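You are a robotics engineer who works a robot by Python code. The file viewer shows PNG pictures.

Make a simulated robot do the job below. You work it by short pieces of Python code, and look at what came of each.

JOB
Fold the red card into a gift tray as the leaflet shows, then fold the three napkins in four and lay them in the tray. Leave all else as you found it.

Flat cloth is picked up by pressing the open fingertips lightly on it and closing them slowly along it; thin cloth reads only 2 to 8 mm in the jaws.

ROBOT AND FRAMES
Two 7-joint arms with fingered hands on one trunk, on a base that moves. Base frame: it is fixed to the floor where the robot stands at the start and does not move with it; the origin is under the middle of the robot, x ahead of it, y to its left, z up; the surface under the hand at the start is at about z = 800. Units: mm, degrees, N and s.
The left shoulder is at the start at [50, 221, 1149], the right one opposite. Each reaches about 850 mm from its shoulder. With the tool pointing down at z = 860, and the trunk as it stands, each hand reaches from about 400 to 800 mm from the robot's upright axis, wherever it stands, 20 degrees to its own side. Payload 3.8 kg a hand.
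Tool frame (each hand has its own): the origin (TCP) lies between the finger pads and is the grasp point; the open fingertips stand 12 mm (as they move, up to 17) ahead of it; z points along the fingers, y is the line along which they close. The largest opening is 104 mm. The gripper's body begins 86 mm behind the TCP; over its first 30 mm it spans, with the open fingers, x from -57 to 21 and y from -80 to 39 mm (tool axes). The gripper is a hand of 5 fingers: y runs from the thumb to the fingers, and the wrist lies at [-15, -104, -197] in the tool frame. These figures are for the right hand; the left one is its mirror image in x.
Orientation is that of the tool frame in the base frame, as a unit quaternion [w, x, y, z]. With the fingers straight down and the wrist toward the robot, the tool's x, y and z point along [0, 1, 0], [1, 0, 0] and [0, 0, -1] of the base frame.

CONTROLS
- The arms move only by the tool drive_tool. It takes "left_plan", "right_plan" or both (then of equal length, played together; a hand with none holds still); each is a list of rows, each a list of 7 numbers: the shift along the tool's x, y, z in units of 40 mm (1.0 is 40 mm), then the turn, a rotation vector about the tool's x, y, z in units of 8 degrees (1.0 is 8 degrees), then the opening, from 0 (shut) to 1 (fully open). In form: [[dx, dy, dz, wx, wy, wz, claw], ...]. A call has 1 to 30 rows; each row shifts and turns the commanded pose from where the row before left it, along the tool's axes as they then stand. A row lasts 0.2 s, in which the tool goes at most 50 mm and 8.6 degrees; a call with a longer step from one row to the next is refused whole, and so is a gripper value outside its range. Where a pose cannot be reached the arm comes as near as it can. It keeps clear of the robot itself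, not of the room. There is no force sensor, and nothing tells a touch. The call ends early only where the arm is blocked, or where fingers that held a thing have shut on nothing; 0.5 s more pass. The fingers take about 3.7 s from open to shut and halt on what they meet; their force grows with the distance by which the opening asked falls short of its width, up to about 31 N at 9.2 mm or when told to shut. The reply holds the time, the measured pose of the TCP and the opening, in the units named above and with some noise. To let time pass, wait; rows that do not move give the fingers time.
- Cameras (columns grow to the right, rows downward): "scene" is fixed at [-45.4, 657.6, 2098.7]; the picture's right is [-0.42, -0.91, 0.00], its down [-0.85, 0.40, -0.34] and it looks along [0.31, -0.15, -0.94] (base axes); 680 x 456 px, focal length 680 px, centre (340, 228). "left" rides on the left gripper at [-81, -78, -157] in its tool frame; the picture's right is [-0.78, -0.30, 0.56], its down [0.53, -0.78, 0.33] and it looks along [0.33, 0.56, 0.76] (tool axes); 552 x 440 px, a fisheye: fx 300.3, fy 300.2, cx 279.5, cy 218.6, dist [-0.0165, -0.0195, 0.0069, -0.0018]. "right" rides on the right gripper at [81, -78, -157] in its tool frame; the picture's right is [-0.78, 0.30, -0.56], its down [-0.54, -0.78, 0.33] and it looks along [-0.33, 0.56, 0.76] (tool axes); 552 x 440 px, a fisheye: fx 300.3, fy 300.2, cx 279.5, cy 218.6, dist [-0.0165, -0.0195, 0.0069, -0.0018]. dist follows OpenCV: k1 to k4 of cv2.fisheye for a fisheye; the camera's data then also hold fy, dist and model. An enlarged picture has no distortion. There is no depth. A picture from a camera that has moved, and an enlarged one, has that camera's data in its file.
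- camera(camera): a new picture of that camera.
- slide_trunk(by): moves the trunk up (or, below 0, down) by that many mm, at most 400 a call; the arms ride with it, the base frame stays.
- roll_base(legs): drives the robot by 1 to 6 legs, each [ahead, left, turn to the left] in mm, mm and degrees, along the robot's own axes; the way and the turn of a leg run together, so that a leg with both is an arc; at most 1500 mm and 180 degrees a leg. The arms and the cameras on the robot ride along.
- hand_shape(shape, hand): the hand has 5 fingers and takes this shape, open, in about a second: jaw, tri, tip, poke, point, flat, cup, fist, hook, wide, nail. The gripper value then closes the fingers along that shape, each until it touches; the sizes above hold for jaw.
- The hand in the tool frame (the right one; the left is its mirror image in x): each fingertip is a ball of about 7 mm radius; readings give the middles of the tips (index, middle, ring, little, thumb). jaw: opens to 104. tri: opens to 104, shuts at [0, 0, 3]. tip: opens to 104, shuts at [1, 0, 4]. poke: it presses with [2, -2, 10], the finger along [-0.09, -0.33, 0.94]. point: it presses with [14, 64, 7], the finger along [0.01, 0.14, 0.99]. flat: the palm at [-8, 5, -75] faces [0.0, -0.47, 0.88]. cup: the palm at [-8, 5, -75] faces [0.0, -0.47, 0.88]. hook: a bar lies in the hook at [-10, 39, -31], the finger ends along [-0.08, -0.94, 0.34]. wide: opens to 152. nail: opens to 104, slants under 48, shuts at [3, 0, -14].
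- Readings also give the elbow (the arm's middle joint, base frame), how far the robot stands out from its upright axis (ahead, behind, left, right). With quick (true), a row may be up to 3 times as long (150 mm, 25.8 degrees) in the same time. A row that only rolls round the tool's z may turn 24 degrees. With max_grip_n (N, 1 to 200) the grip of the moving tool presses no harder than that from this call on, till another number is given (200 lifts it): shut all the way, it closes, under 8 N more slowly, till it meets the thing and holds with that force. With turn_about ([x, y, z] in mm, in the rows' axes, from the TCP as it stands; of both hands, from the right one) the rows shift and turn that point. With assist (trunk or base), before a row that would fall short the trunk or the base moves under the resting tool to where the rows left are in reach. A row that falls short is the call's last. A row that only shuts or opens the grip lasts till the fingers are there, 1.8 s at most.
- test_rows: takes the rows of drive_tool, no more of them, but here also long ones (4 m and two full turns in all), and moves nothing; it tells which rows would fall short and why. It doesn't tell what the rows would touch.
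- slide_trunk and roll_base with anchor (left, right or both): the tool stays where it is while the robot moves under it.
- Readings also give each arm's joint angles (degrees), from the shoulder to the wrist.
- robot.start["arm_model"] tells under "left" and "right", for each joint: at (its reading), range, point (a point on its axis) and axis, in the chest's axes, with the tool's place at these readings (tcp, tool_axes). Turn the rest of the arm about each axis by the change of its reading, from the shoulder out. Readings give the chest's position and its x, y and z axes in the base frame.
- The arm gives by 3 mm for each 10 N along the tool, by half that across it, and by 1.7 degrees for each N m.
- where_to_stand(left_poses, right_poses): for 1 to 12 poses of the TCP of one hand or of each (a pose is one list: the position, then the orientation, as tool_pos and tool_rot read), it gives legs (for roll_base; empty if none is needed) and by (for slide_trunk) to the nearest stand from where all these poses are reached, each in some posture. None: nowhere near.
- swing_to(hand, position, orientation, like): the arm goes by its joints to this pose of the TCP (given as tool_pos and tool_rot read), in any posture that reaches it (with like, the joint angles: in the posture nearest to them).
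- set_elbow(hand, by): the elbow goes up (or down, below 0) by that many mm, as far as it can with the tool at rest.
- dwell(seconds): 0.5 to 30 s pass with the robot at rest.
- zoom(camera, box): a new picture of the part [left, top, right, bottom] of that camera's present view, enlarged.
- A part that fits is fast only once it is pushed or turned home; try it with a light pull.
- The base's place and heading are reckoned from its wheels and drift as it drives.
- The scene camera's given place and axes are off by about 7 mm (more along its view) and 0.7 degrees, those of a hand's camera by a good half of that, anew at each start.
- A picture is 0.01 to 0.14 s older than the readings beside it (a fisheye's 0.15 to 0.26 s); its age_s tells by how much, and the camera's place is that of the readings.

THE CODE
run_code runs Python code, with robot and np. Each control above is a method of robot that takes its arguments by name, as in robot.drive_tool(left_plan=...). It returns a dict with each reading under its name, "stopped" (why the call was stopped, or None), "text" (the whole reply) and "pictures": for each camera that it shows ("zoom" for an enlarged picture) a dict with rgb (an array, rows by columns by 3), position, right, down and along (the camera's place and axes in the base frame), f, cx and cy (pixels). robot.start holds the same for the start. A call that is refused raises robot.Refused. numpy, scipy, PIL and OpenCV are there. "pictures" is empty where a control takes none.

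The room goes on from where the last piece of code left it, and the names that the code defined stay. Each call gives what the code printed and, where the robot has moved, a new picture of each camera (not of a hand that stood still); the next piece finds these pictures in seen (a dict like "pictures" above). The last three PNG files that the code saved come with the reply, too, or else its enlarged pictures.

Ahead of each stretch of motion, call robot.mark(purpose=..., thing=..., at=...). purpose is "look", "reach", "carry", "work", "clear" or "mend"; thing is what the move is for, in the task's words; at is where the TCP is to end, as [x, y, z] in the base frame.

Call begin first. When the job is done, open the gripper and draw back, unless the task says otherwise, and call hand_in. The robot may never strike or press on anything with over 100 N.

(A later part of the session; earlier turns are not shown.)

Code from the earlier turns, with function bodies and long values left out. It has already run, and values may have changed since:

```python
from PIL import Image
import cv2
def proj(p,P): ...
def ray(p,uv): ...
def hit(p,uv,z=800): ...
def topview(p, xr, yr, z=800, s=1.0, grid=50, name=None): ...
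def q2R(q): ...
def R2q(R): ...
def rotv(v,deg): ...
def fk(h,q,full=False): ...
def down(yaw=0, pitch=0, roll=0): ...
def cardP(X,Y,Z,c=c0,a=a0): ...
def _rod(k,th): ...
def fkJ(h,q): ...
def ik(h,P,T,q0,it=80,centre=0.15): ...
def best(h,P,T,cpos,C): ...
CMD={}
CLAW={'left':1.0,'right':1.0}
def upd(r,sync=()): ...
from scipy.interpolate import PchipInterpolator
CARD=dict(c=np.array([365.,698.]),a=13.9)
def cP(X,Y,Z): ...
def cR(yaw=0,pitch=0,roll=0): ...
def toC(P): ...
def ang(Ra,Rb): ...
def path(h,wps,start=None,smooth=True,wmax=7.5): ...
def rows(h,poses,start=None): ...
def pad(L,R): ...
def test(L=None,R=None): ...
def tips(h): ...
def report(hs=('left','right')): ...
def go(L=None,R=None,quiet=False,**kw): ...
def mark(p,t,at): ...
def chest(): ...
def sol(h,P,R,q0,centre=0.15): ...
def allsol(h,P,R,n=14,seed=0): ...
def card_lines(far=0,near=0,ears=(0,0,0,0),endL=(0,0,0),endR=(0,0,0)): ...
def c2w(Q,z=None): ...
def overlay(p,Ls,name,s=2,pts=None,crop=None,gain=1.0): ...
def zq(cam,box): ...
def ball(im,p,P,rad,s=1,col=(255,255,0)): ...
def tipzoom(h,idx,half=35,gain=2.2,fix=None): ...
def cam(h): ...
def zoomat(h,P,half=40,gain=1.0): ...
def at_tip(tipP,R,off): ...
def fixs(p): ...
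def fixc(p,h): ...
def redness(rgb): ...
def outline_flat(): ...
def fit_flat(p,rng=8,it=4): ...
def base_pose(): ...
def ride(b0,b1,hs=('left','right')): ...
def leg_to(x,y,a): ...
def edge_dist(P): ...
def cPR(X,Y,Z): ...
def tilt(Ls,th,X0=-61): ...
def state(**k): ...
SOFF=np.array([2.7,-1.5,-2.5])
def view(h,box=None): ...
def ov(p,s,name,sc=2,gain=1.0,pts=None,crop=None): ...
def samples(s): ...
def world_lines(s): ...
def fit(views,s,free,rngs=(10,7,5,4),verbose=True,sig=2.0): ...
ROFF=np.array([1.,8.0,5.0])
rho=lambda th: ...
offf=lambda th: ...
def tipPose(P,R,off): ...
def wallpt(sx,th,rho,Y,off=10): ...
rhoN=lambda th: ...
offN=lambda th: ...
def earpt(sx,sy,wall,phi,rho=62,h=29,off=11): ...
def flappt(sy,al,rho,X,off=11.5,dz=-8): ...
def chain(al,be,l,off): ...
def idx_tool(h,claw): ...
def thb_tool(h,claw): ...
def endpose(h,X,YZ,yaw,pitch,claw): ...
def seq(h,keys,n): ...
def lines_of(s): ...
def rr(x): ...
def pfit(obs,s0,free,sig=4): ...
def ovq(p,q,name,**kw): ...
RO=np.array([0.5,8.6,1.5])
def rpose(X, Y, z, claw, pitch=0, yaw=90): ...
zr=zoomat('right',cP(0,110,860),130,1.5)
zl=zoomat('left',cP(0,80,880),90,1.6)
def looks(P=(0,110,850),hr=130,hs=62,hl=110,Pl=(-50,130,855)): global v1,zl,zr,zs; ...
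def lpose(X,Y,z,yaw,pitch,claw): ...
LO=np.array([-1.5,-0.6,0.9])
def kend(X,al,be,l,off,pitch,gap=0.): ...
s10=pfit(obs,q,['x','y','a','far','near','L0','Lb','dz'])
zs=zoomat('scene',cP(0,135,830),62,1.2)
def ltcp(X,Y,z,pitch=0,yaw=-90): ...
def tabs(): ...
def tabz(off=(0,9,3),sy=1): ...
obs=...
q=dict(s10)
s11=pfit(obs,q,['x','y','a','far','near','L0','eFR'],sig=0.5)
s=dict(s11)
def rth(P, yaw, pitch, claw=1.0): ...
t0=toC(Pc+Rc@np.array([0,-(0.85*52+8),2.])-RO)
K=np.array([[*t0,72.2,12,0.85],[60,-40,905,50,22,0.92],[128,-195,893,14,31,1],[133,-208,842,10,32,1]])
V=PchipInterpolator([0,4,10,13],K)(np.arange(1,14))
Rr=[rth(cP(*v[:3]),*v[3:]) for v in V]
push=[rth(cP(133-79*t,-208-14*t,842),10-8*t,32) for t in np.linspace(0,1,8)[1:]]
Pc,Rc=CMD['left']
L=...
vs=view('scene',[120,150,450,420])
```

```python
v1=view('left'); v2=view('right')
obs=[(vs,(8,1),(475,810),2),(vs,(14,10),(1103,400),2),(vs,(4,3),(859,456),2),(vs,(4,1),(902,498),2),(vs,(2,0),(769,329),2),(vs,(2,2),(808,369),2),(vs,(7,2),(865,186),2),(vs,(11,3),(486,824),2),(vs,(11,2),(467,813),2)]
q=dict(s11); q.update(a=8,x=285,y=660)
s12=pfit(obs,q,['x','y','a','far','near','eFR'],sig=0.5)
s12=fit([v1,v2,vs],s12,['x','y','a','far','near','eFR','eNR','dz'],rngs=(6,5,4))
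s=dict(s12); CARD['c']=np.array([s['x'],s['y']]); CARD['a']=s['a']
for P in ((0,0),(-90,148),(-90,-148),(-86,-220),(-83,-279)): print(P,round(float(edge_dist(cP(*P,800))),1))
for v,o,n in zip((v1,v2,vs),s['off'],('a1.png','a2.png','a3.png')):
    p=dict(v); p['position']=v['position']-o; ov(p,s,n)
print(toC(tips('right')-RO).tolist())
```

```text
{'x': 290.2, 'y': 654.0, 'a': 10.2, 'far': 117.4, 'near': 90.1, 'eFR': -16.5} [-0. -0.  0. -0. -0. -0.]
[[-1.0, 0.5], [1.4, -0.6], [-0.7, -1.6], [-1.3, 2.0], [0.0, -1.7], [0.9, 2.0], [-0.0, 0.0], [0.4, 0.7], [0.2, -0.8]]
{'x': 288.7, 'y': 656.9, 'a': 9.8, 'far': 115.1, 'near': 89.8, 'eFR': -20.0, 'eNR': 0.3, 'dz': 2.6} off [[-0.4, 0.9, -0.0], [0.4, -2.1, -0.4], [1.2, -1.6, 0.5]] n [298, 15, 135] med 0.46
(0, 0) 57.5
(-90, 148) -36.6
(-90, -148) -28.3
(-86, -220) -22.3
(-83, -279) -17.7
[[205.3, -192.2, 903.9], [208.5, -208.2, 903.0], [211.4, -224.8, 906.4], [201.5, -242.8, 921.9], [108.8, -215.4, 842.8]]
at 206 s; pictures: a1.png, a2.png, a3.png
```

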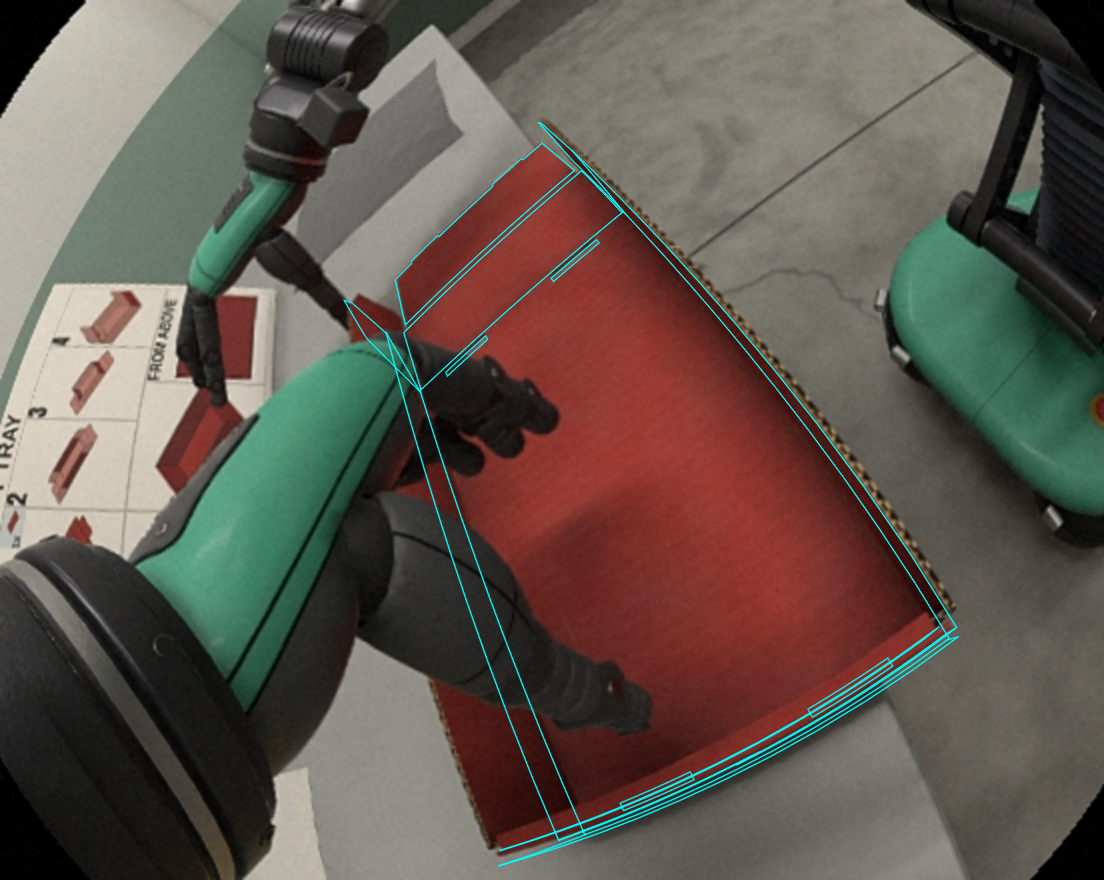

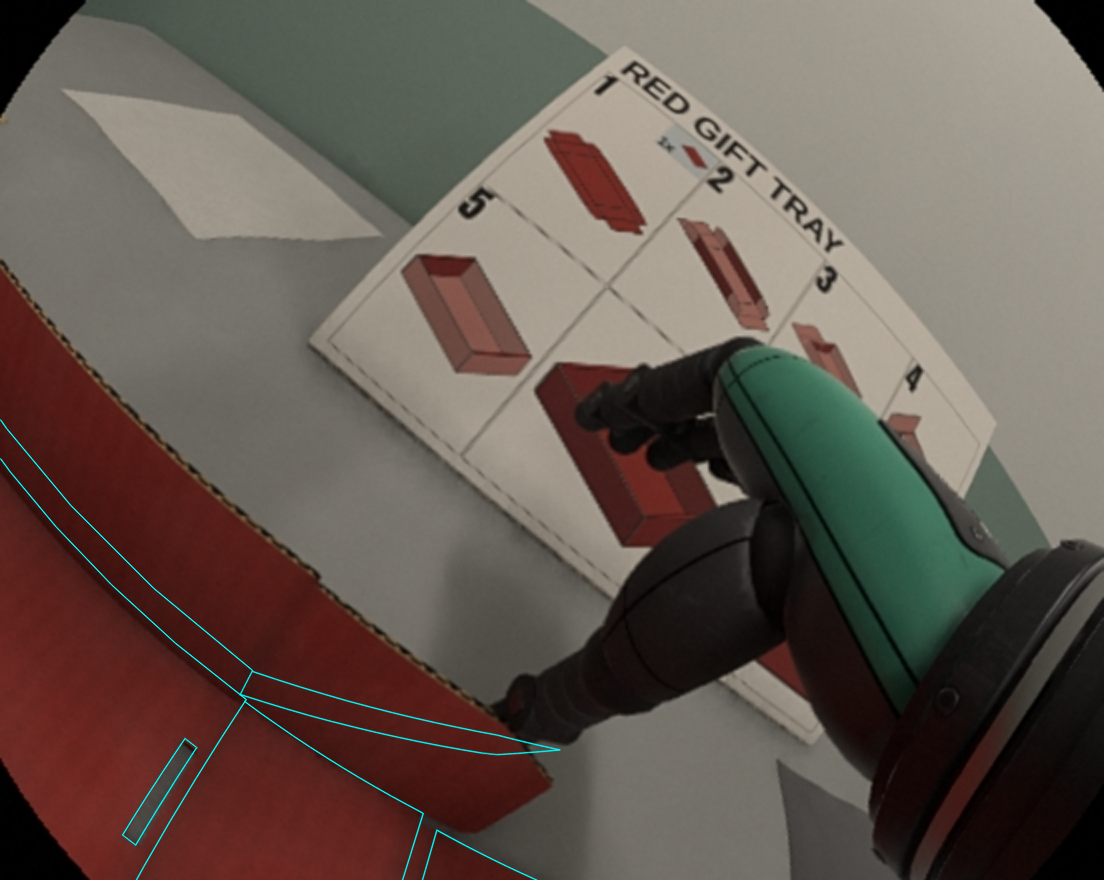

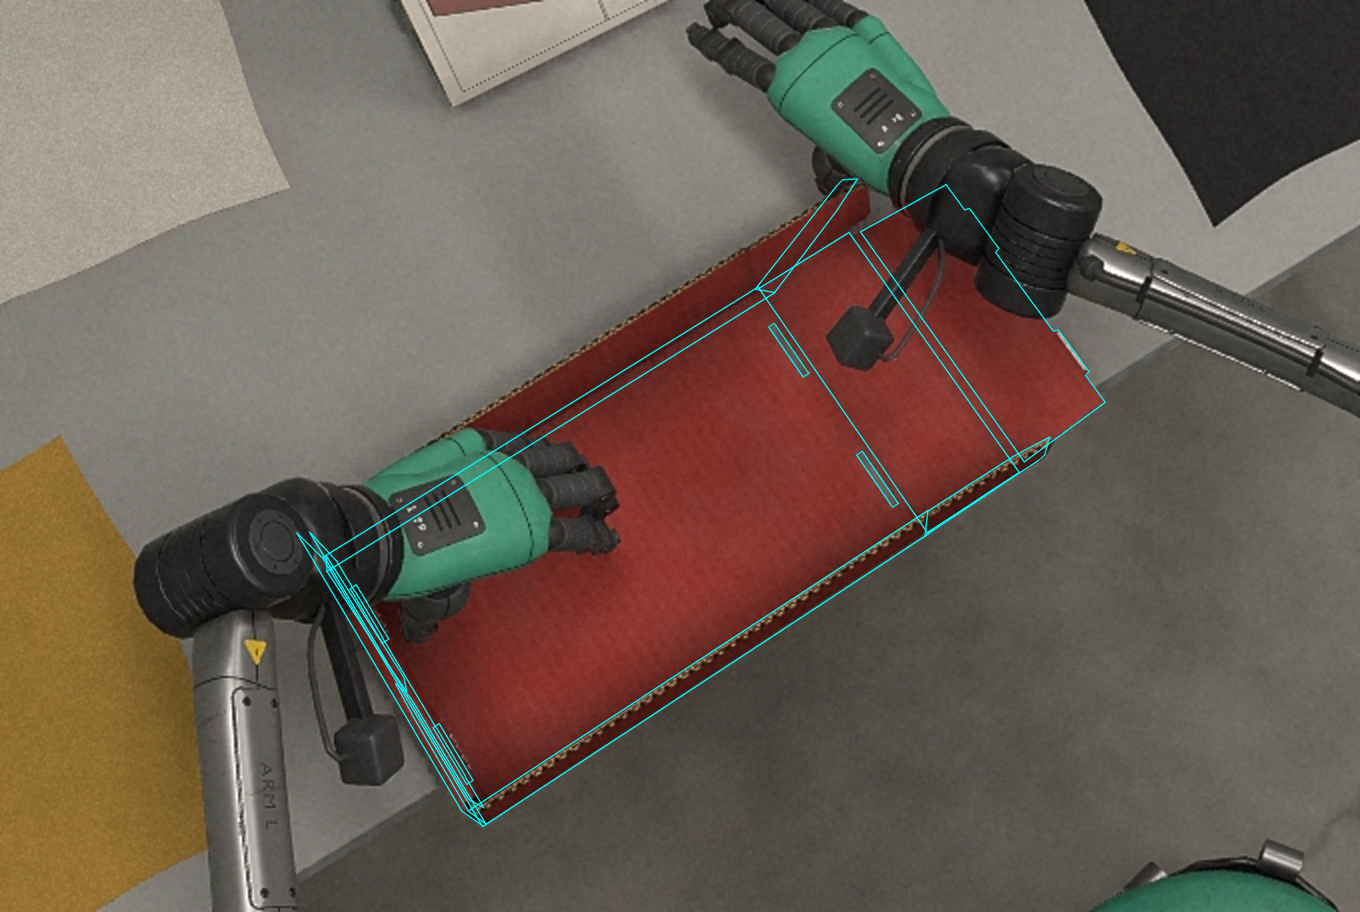

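```python
s.update(far=88,eFR=-2)
Pc,Rc=CMD['right']; eX=cP(1,0,0)-cP(0,0,0); eY=cP(0,1,0)-cP(0,0,0)
Rr=path('right',[(Pc-14*eX-3*eY,Rc,1.0,7)])
r=go(None,Rr,quiet=True)
CARD['c']=np.array([284.5,656.2]); CARD['a']=8.1; s.update(x=284.5,y=656.2,a=8.1)
L=path('left',[(cP(-10,38,822)-LO,cR(-90,0),1.0,22),(cP(-10,38,805.5)-LO,cR(-90,0),1.0,6)])
mark('reach','red card: hold its floor down',L[-1][0]); r=go(L,None)
v1=view('left'); v2=view('right'); vs=view('scene',[120,150,450,420])
s13=fit([v1,v2,vs],s,['x','y','a','far','near','eFR','eNR','dz'],rngs=(6,5,4))
s=dict(s13); CARD['c']=np.array([s['x'],s['y']]); CARD['a']=s['a']
for P in ((0,0),(-86,-220),(-83,-279)): print(P,round(float(edge_dist(cP(*P,800))),1))
p=dict(v2); p['position']=v2['position']-s['off'][1]; ov(p,s,'a2.png')
print(toC(tips('right')-RO).tolist())
```

```text
t 208.4
left pos [269.1 691.7 811.5] card [-10.2  37.3 811.5] meas-cmd [-1.6 -1.3  6.9] rot err 0.9 grip 98.3 jaw
   tips(tool) [[-6.0, 58.9, 2.6], [10.6, 58.8, 2.1], [27.7, 60.5, -0.1], [42.5, 57.1, -19.5], [-0.2, -60.4, 1.5]]
   tips(card) [[-16.3, -21.6, 809.8], [0.3, -21.5, 810.4], [17.4, -23.2, 812.7], [32.1, -19.5, 832.0], [-10.4, 97.7, 809.0]]
   q [60.9, 20.9, -66.4, 53.6, -83.1, 68.4, 101.4] elbow [-48.1, 854.0, 1079.1]
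{'x': 282.1, 'y': 653.2, 'a': 7.1, 'far': 88.5, 'near': 90.5, 'eFR': -1.7, 'eNR': 0.2, 'dz': 2.4} off [[-0.7, -0.5, -0.3], [-0.0, 0.6, 0.5], [2.7, 1.2, 0.5]] n [175, 61, 215] med 0.41
(0, 0) 50.4
(-86, -220) -39.9
(-83, -279) -38.0
[[206.6, -182.6, 904.4], [210.6, -198.4, 903.5], [214.3, -214.9, 907.0], [205.3, -233.3, 922.4], [111.3, -210.6, 843.2]]
at 208 s; pictures: scene, right, left, a2.png
```

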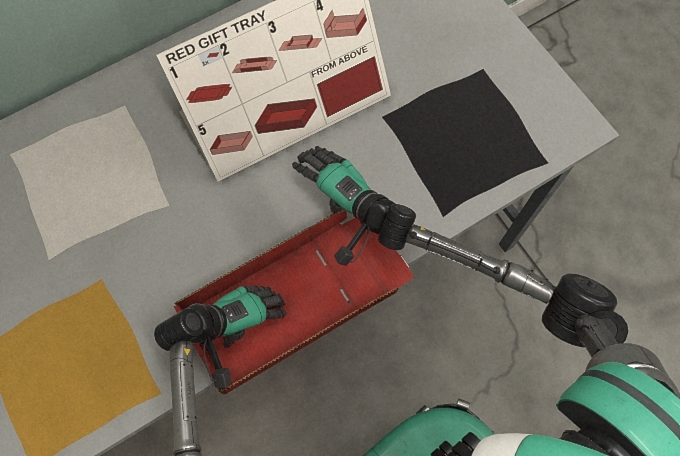

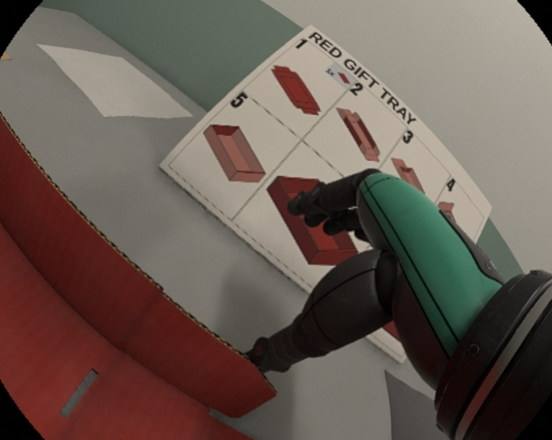

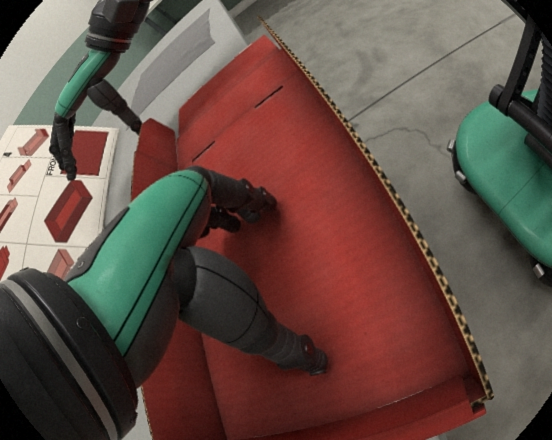

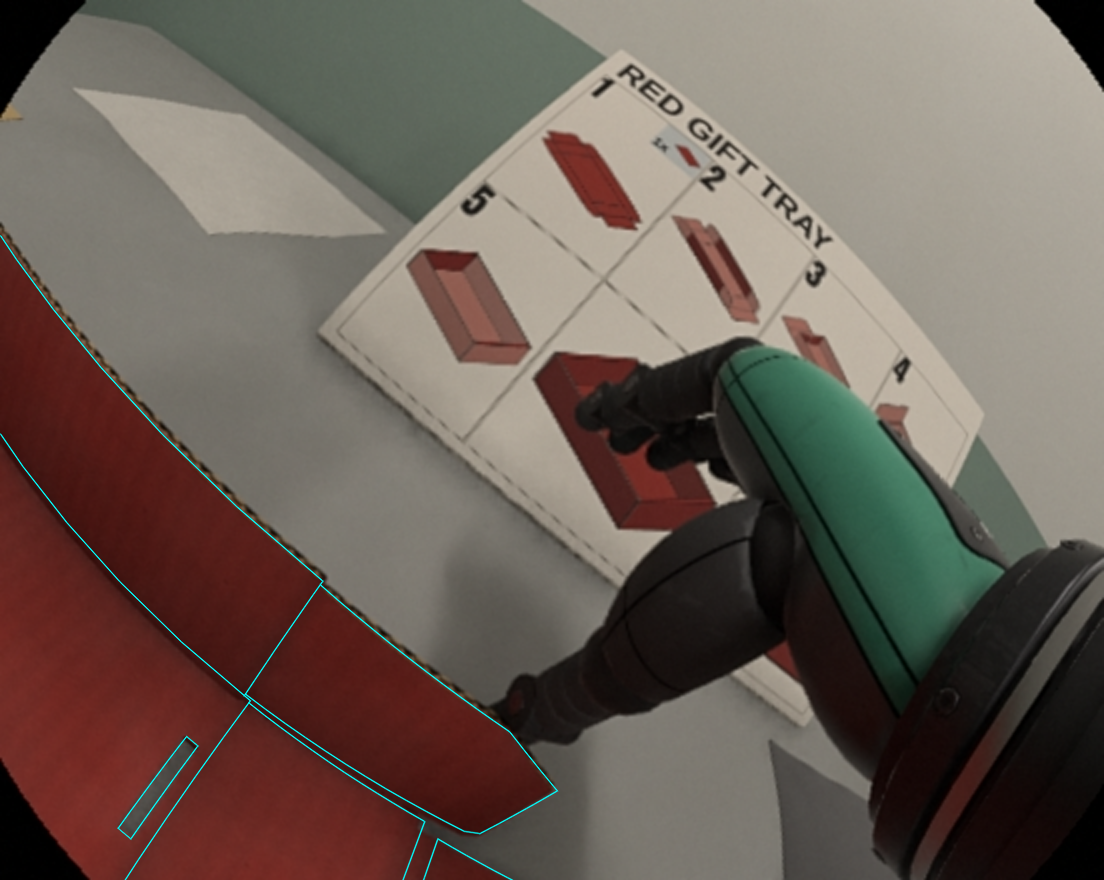

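```python
ZH=804.0
def earkey(sx,phi,wall=89):
    off=np.interp(phi,[0,90,160],[17.5,10.5,8.5] if sx>0 else [8.5,10.5,16.5]); rho=np.interp(phi,[0,60,160],[64,57,60] if sx>0 else [62,62,60])
    return rth(earpt(sx,-1,wall,phi,rho,38,off),12,32)
Pc,Rc=CMD['left']; L=[(Pc+[0,0,-2.5],Rc,1.0)]
ph=np.r_[np.linspace(-2,150,12)[1:],156,160]
Rr=[earkey(1,p) for p in ph]; Rr+=[Rr[-1]]*2
mark('work','red card: far right ear',Rr[-1][0]); r=go(L,Rr)
v1=view('left'); v2=view('right'); vs=view('scene',[120,150,450,420])
q=dict(s); q['eFR']=158
q=fit([v1,v2,vs],q,['x','y','a','far','eFR'],rngs=(8,6,4))
p=dict(v2); p['position']=v2['position']-q['off'][1]; ov(p,q,'a2.png')
```

```text
t 212.6
left pos [268.9 692.2 811.9] card [ -8.3  40.4 811.9] meas-cmd [-1.8 -0.8  9.8] rot err 1.6 grip 94.1 jaw
   tips(tool) [[-6.0, 58.9, 2.6], [11.3, 59.5, 4.1], [27.7, 60.5, -0.1], [42.5, 57.1, -19.5], [-0.7, -56.2, 0.7]]
   tips(card) [[-13.7, -18.7, 810.8], [3.6, -19.1, 809.4], [20.0, -19.8, 813.8], [34.7, -15.8, 833.2], [-9.6, 96.5, 809.7]]
   q [60.8, 20.8, -66.0, 53.0, -82.5, 68.6, 100.3] elbow [-47.9, 853.0, 1079.1]
right pos [402.8 593.1 877.4] card [112.4 -74.5 877.4] meas-cmd [-0.5 -0.9  0.4] rot err 0.4 grip 99.8 jaw
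   tips(tool) [[5.4, 58.4, 3.3], [-10.9, 58.1, 4.2], [-27.8, 59.8, 1.1], [-43.6, 57.0, -18.9], [0.1, -63.9, -0.9]]
   tips(card) [[161.3, -58.4, 905.6], [165.0, -74.3, 904.6], [168.4, -90.8, 908.1], [159.1, -109.1, 923.5], [58.9, -85.9, 844.3]]
   q [30.9, 15.9, -40.3, 84.7, -19.2, -41.7, 52.7] elbow [11.9, 265.9, 978.9]
{'x': 282.4, 'y': 654.6, 'a': 6.9, 'far': 88.8, 'eFR': 156.6} off [[-0.6, -0.1, -0.7], [-1.0, 0.5, 1.1], [3.3, -0.1, -0.2]] n [166, 60, 189] med 0.53
at 213 s; pictures: scene, right, left, a2.png
```

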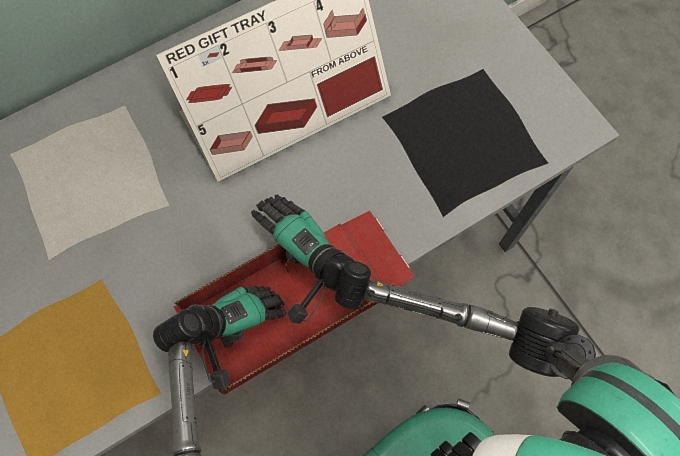

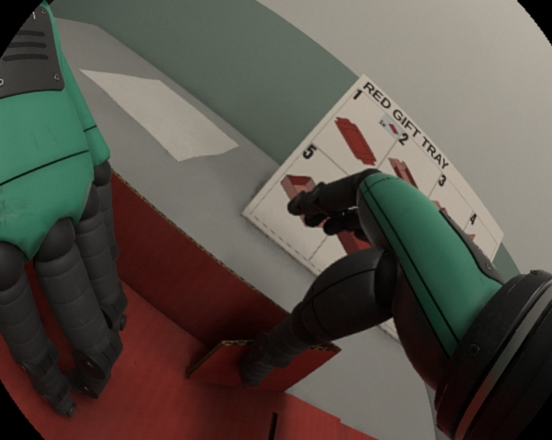

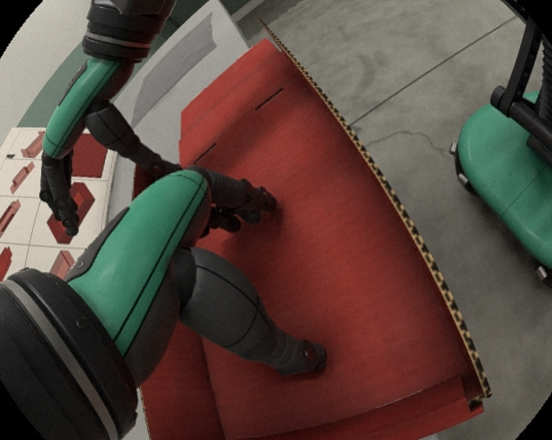

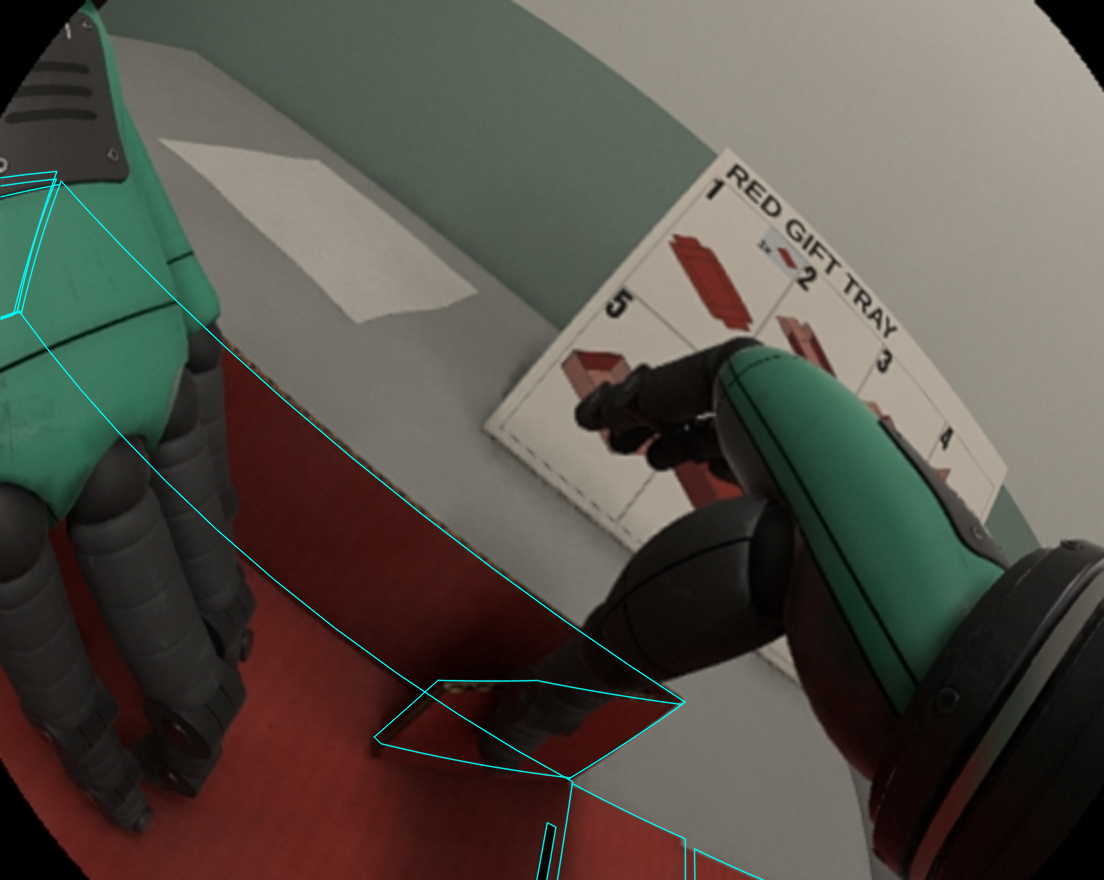

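```python
CARD['c']=np.array([282.3,654.0]); CARD['a']=7.0
Ra=[earkey(1,p) for p in (164,168,168,168,168,160,145,128,110,94,80)]
e=Ra[-1]
Rb=path('right',[(*rth(cP(0,-195,876),12,32),30),(*rth(cP(-95,-208,878),12,32),40),(*rth(cP(-109,-208,842),12,32),18)],start=e)
ph=np.r_[np.linspace(-3,150,12),157,163]
Rc_=[earkey(-1,p,90) for p in ph]; Rc_+=[Rc_[-1]]*2
test(None,Ra+Rb); 
r=go(None,Ra,quiet=True)
mark('reach','red card: near right ear',Rb[-1][0]); r=go(None,Rb,quiet=True)
mark('work','red card: near right ear',Rc_[-1][0]); r=go(None,Rc_)
v1=view('left'); v2=view('right'); vs=view('scene',[120,150,450,420])
q=dict(s); q['eFR']=86; q['eNR']=158
q=fit([v1,v2,vs],q,['x','y','a','far','near','eFR','eNR'],rngs=(8,6,4))
p=dict(v1); p['position']=v1['position']-q['off'][0]; ov(p,q,'a2.png')
```

```text
test 19 rows: every row is in reach
right fingertips at the last pose, as now bent (base frame): [[293.0, 481.0, 905.0], [299.0, 465.0, 904.0], [304.0, 449.0, 907.0], [297.0, 430.0, 923.0], [196.0, 441.0, 845.0]]
t 223.5
right pos [284.4 579.2 877.6] card [ -7.  -74.5 877.6] meas-cmd [-0.1  0.1  0.6] rot err 0.5 grip 93.1 jaw
   tips(tool) [[5.4, 58.4, 3.3], [-10.9, 58.1, 4.2], [-27.8, 59.8, 1.1], [-43.6, 57.0, -18.9], [1.4, -55.0, 1.6]]
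   tips(card) [[41.8, -58.2, 906.0], [45.5, -74.1, 905.0], [48.9, -90.7, 908.6], [39.6, -108.9, 924.0], [-51.9, -82.9, 846.9]]
   q [14.1, 21.9, -42.6, 109.2, -29.3, -52.3, 56.8] elbow [-57.9, 219.2, 952.9]
{'x': 282.9, 'y': 654.4, 'a': 7.2, 'far': 87.9, 'near': 88.9, 'eFR': 88.2, 'eNR': 158.9} off [[0.2, -0.1, -0.7], [-2.8, 0.6, -0.6], [2.1, -0.4, -0.1]] n [130, 154, 206] med 0.66
at 224 s; pictures: scene, right, a2.png
```

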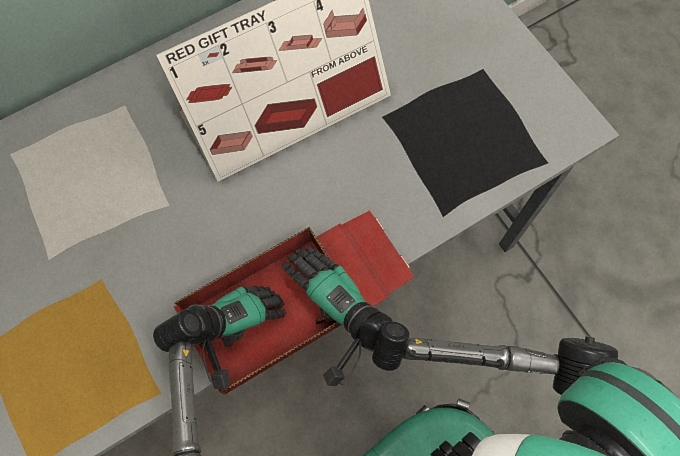

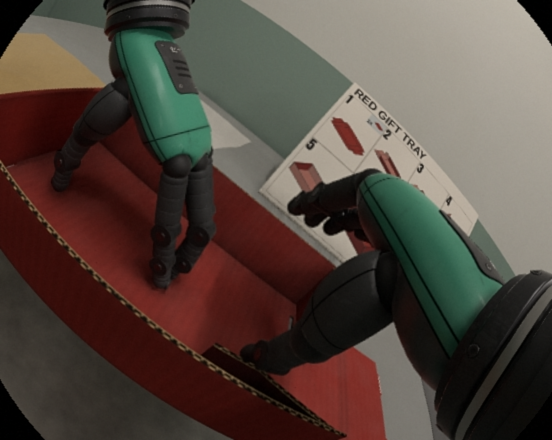

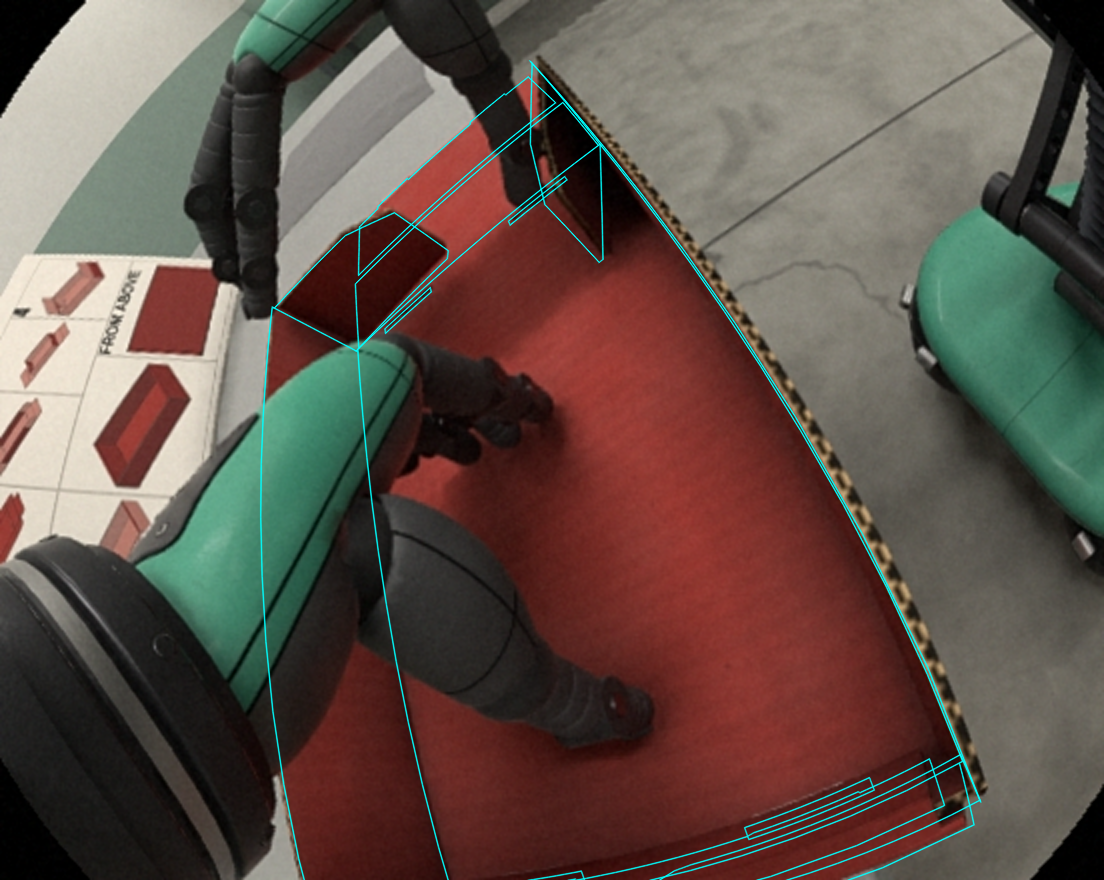

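```python
CARD['c']=np.array([282.6,654.3]); CARD['a']=7.1; ZF=803.6; s=dict(q)
Ra=[earkey(-1,p,90) for p in (166,166,160,145,128,110,94,82)]
e=Ra[-1]; m0=toC(e[0]+e[1]@np.array([-11,59,4.])-RO); print(m0)
K=np.array([[*m0,1,32,12],[10,-250,902,1,37,24],[-68,-292,868,1,42,34],[-110,-296,820,1,45,38],[-108,-290,787,1,46,38]])
V=PchipInterpolator([0,4,7,10,12],K)(np.arange(1,13)); Rb=[rpose(*v) for v in V]
def rk(X,al,be,l,off,claw,pit,yaw):
    b=chain(al,be,l,off); return [X,-b[0],b[1],claw,pit,yaw]
K2=np.array([K[-1],rk(-66,0,0,42,15,1,46,38),rk(-64,10,3,44,13,0.95,46,40),rk(-56,23,7,47,13,0.82,45,50),rk(-44,37,12,49,12,0.7,43,64),rk(-28,53,20,51,10,0.62,42,78)])
V=PchipInterpolator([0,3,6,9,12,15],K2)(np.arange(1,16)); Rc_=[rpose(*v) for v in V]
for p in Rb+Rc_: 
    T=[toC(p[0]+p[1]@np.array(o)-RO) for o in ([6,p[2]*52+7,3],[-28,p[2]*52+8,0],[0,-p[2]*52-8,2],[-15,-104,-197])]; print([np.round(t).astype(int).tolist() for t in T])
test(None,Ra[-3:]+Rb+Rc_)
```

```text
[  71.1 -154.3  903.4]
[[55, -166, 904], [63, -199, 907], [-40, -198, 840], [-177, -250, 983]]
[[40, -192, 904], [50, -225, 907], [-52, -228, 838], [-189, -288, 977]]
[[22, -215, 903], [33, -247, 906], [-67, -255, 835], [-203, -323, 971]]
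[[2, -235, 903], [15, -266, 906], [-82, -279, 832], [-218, -356, 964]]
[[-23, -253, 897], [-8, -284, 900], [-103, -302, 823], [-237, -389, 951]]
[[-53, -270, 883], [-37, -299, 886], [-128, -322, 807], [-259, -419, 930]]
[[-78, -278, 869], [-60, -307, 872], [-149, -333, 790], [-278, -438, 908]]
[[-98, -281, 854], [-79, -309, 857], [-165, -337, 773], [-292, -448, 888]]
[[-114, -282, 837], [-94, -310, 840], [-179, -339, 755], [-305, -455, 867]]
[[-121, -283, 821], [-101, -311, 824], [-184, -340, 737], [-310, -458, 847]]
[[-121, -281, 804], [-101, -309, 807], [-183, -338, 720], [-310, -456, 828]]
[[-119, -277, 788], [-99, -305, 790], [-181, -333, 703], [-309, -452, 809]]
[[-99, -263, 788], [-80, -291, 790], [-161, -319, 703], [-289, -438, 809]]
[[-84, -252, 788], [-64, -280, 790], [-146, -309, 703], [-274, -427, 809]]
[[-77, -248, 788], [-57, -276, 791], [-139, -304, 703], [-267, -423, 810]]
[[-76, -249, 792], [-56, -277, 795], [-138, -305, 708], [-265, -425, 814]]
[[-76, -250, 802], [-56, -278, 805], [-136, -306, 719], [-262, -428, 825]]
[[-76, -251, 812], [-55, -278, 815], [-133, -307, 731], [-258, -432, 836]]
[[-74, -251, 822], [-52, -278, 825], [-127, -308, 744], [-248, -438, 848]]
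[[-72, -251, 833], [-48, -276, 835], [-120, -309, 758], [-232, -447, 862]]
[[-70, -250, 843], [-44, -273, 846], [-111, -309, 773], [-214, -455, 876]]
[[-67, -248, 854], [-40, -269, 857], [-102, -308, 787], [-194, -462, 891]]
[[-63, -244, 865], [-35, -263, 867], [-93, -305, 802], [-172, -466, 906]]
[[-60, -239, 875], [-30, -255, 878], [-83, -300, 816], [-148, -468, 921]]
[[-55, -232, 886], [-24, -246, 888], [-73, -293, 829], [-124, -466, 934]]
[[-50, -223, 896], [-18, -234, 899], [-62, -283, 842], [-99, -460, 947]]
[[-45, -212, 906], [-12, -220, 909], [-51, -271, 854], [-74, -451, 959]]
test 30 rows: every row is in reach
right fingertips at the last pose, as now bent (base frame): [[266.0, 461.0, 920.0], [283.0, 460.0, 919.0], [300.0, 457.0, 922.0], [313.0, 441.0, 936.0], [265.0, 376.0, 845.0]]
at 226 s; pictures: scene
```

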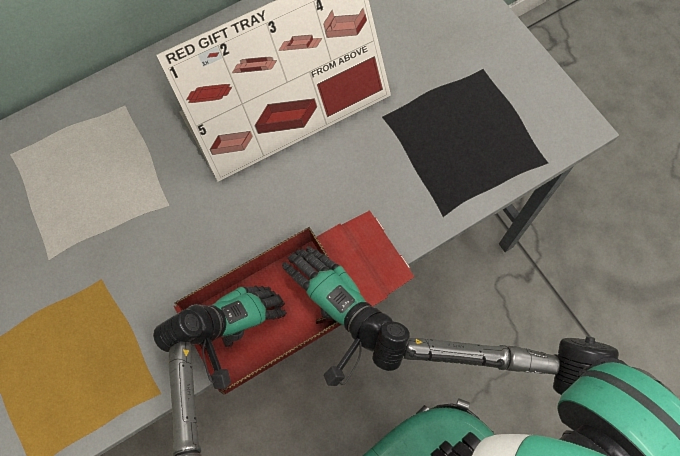

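```python
r=go(None,Ra,quiet=True)
mark('reach','red card: right end flap, from under its overhang',Rb[-1][0]); r=go(None,Rb); report(['left'])
v1=view('left'); v2=view('right'); vs=view('scene',[120,150,450,420])
q=dict(s); q['eFR']=88; q['eNR']=88
q=fit([v1,v2,vs],q,['x','y','a','far','near','eFR','eNR'],rngs=(8,6,4))
p=dict(vs); p['position']=vs['position']-q['off'][2]; ov(p,q,'a3.png',pts=tips('right')-RO)
z=zoomat('right',cP(-75,-260,800),90,1.5); z['position']=np.array(z['position'])-RO; ov(z,q,'a2.png',pts=tips('right')-RO)
```

```text
t 233.3
right pos [173.1 336.5 749. ] card [-147.9 -301.8  749. ] meas-cmd [ 0.1 -2.   0.2] rot err 0.2 grip 101.1 jaw
   tips(tool) [[5.4, 58.4, 3.3], [-10.9, 58.1, 4.2], [-27.8, 59.8, 1.1], [-43.6, 57.0, -18.9], [0.1, -58.7, 2.5]]
   tips(card) [[-117.6, -271.1, 788.8], [-107.2, -283.6, 788.0], [-97.6, -297.5, 791.4], [-100.7, -320.1, 803.3], [-178.5, -325.8, 704.9]]
   q [-31.1, 25.8, 5.0, 94.4, -34.2, 38.2, 51.0] elbow [-238.0, 130.1, 991.1]
left pos [269.  691.9 811.5] card [ -8.8  39.  811.5] meas-cmd [-1.7 -1.1  9.4] rot err 1.2 grip 92.4 jaw
   tips(tool) [[-6.0, 58.9, 2.6], [11.4, 59.3, 3.0], [27.7, 60.5, -0.1], [42.5, 57.1, -19.5], [-0.6, -56.2, 1.0]]
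   tips(card) [[-14.0, -20.0, 810.1], [3.4, -20.2, 809.8], [19.7, -21.1, 813.0], [34.3, -17.1, 832.4], [-10.2, 95.1, 809.3]]
   q [60.8, 21.0, -66.2, 53.5, -82.8, 68.4, 100.9] elbow [-48.1, 854.0, 1077.9]
{'x': 282.3, 'y': 651.6, 'a': 7.2, 'far': 87.5, 'near': 89.6, 'eFR': 92.2, 'eNR': 87.9} off [[-0.4, 0.4, -0.7], [-0.7, -4.0, -2.3], [2.1, 2.6, -0.1]] n [153, 199, 247] med 0.69
at 235 s; pictures: scene, right, a3.png, a2.png
```

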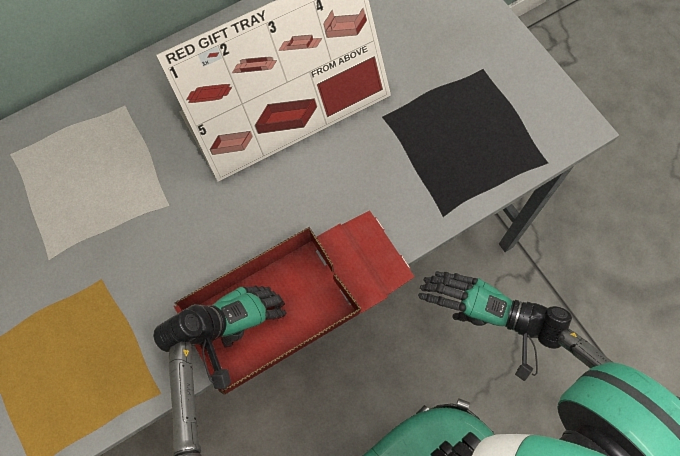

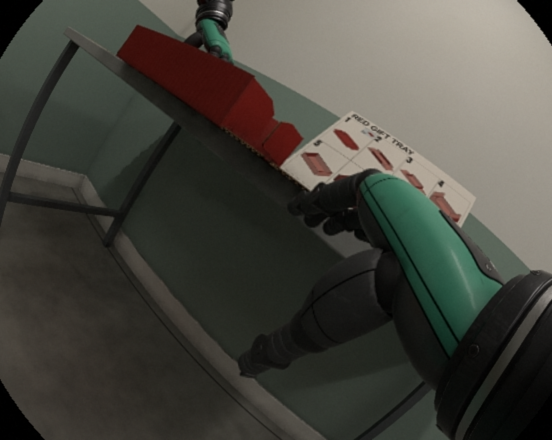

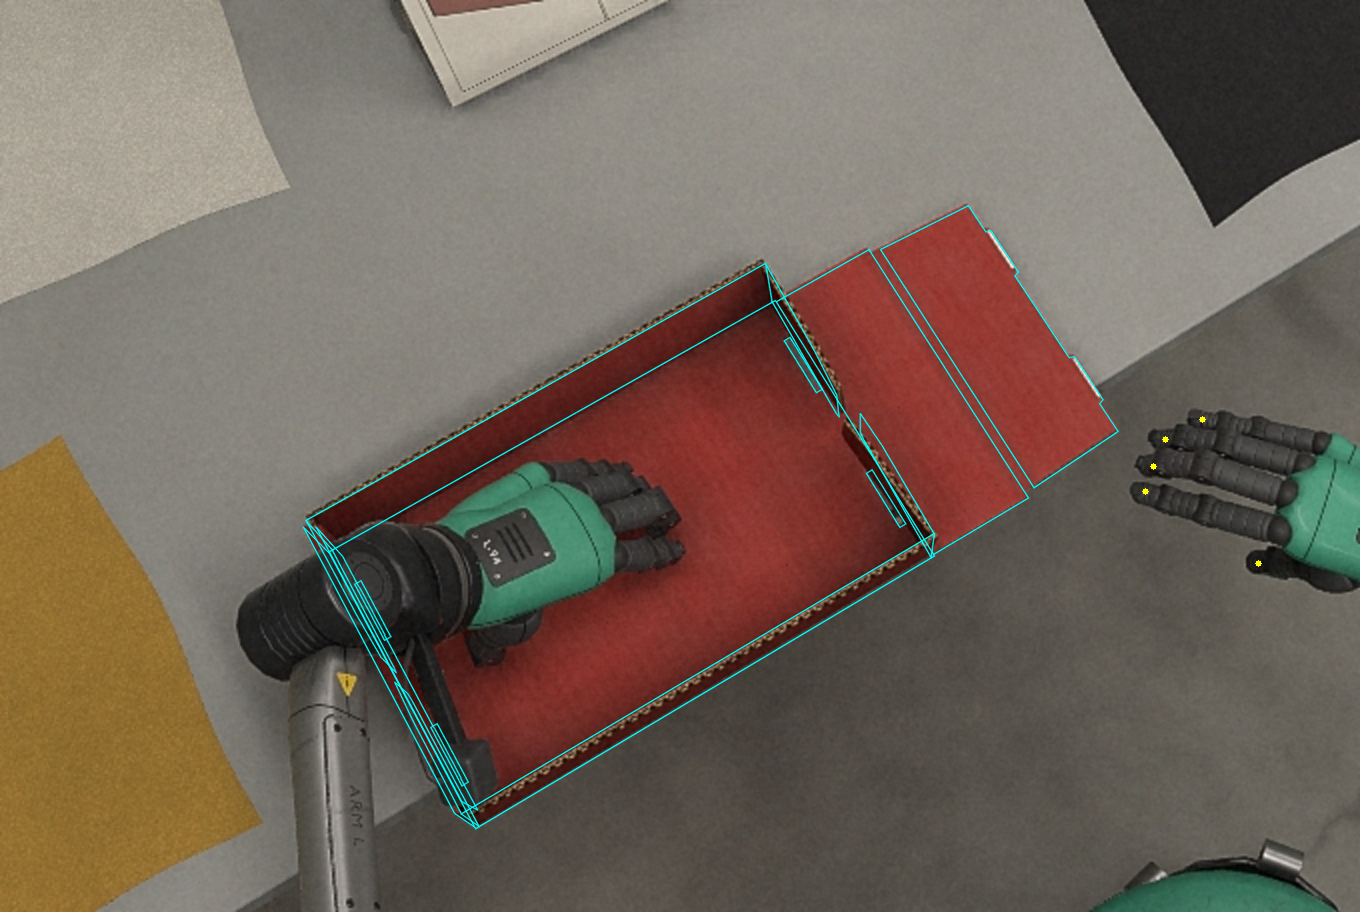

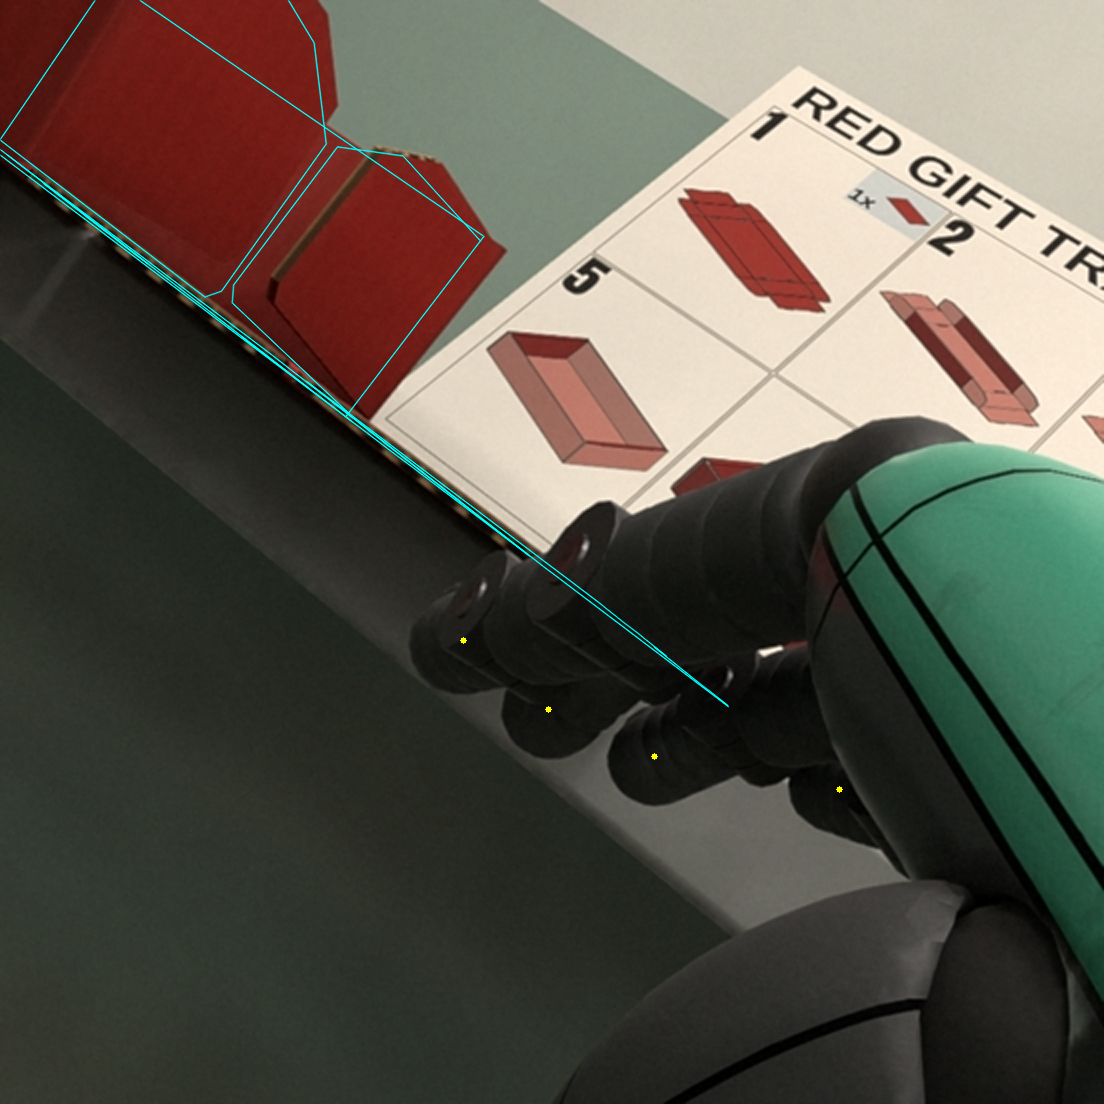

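```python
CARD['c']=np.array([282.5,653.0]); CARD['a']=7.1; s=dict(q); s['eNR']=96
K2=np.array([K[-1],rk(-68,0,0,42,17,1,46,38),rk(-65,10,3,44,13,0.95,46,40),rk(-56,23,7,47,13,0.82,45,50),rk(-44,37,12,49,12,0.7,43,64),rk(-28,53,20,51,10,0.62,42,78)])
V=PchipInterpolator([0,3,6,9,12,15],K2)(np.arange(1,16)); Rc_=[rpose(*v) for v in V]
r=go(None,Rc_[:3],quiet=True)
mark('work','red card: right end wall up',Rc_[-1][0]); r=go(None,Rc_[3:]); report(['left'])
def looksR(P=(0,-150,860),hl=120,hs=62,hr=130,Pr=(-40,-165,865)):
    global zr,zs,zl
    zl=zoomat('left',cP(*P),hl,1.5); zl['name']='left'
    Image.fromarray(cv2.resize(zl['rgb'],None,fx=2,fy=2,interpolation=cv2.INTER_CUBIC)).save('a2.png')
    zs=zoomat('scene',cP(*P),hs,1.2); zs['position']=np.array(zs['position'])+SOFF; zs['name']='scene'
    Image.fromarray(cv2.resize(zs['rgb'],None,fx=2,fy=2,interpolation=cv2.INTER_CUBIC)).save('a3.png')
    zr=zoomat('right',cP(*Pr)+RO,hr,1.5); zr['position']=np.array(zr['position'])-ROFF; zr['name']='right'; Image.fromarray(zr['rgb']).save('a1.png')
looksR()
```

```text
t 241.0
right pos [268.  411.8 882.8] card [ -44.2 -237.6  882.8] meas-cmd [-0.1 -2.7 -0.7] rot err 0.2 grip 66.1 jaw
   tips(tool) [[6.0, 39.3, 3.9], [-11.4, 41.0, 3.4], [-28.6, 39.6, 1.5], [-42.8, 42.1, -12.3], [0.1, -40.2, 3.1]]
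   tips(card) [[-43.5, -205.1, 906.1], [-26.3, -207.8, 907.6], [-9.9, -213.6, 908.1], [2.4, -223.7, 920.1], [-50.0, -264.8, 853.7]]
   q [14.5, 51.2, -23.1, 84.4, -44.2, 59.3, 83.8] elbow [-33.2, 90.0, 1039.8]
left pos [270.8 690.3 812. ] card [ -7.   38.5 812. ] meas-cmd [ 0.1 -2.7  9.9] rot err 1.6 grip 94.5 jaw
   tips(tool) [[-6.0, 58.9, 2.6], [10.3, 58.1, 3.8], [27.7, 60.5, -0.1], [42.5, 57.1, -19.5], [0.2, -56.3, 1.6]]
   tips(card) [[-11.8, -20.6, 810.9], [4.5, -19.5, 809.9], [21.9, -21.4, 814.0], [36.4, -17.2, 833.5], [-7.9, 94.7, 808.9]]
   q [60.7, 20.9, -66.1, 53.4, -82.7, 68.0, 100.9] elbow [-48.0, 852.9, 1079.1]
at 242 s; pictures: scene, right, a2.png, a3.png, a1.png
```

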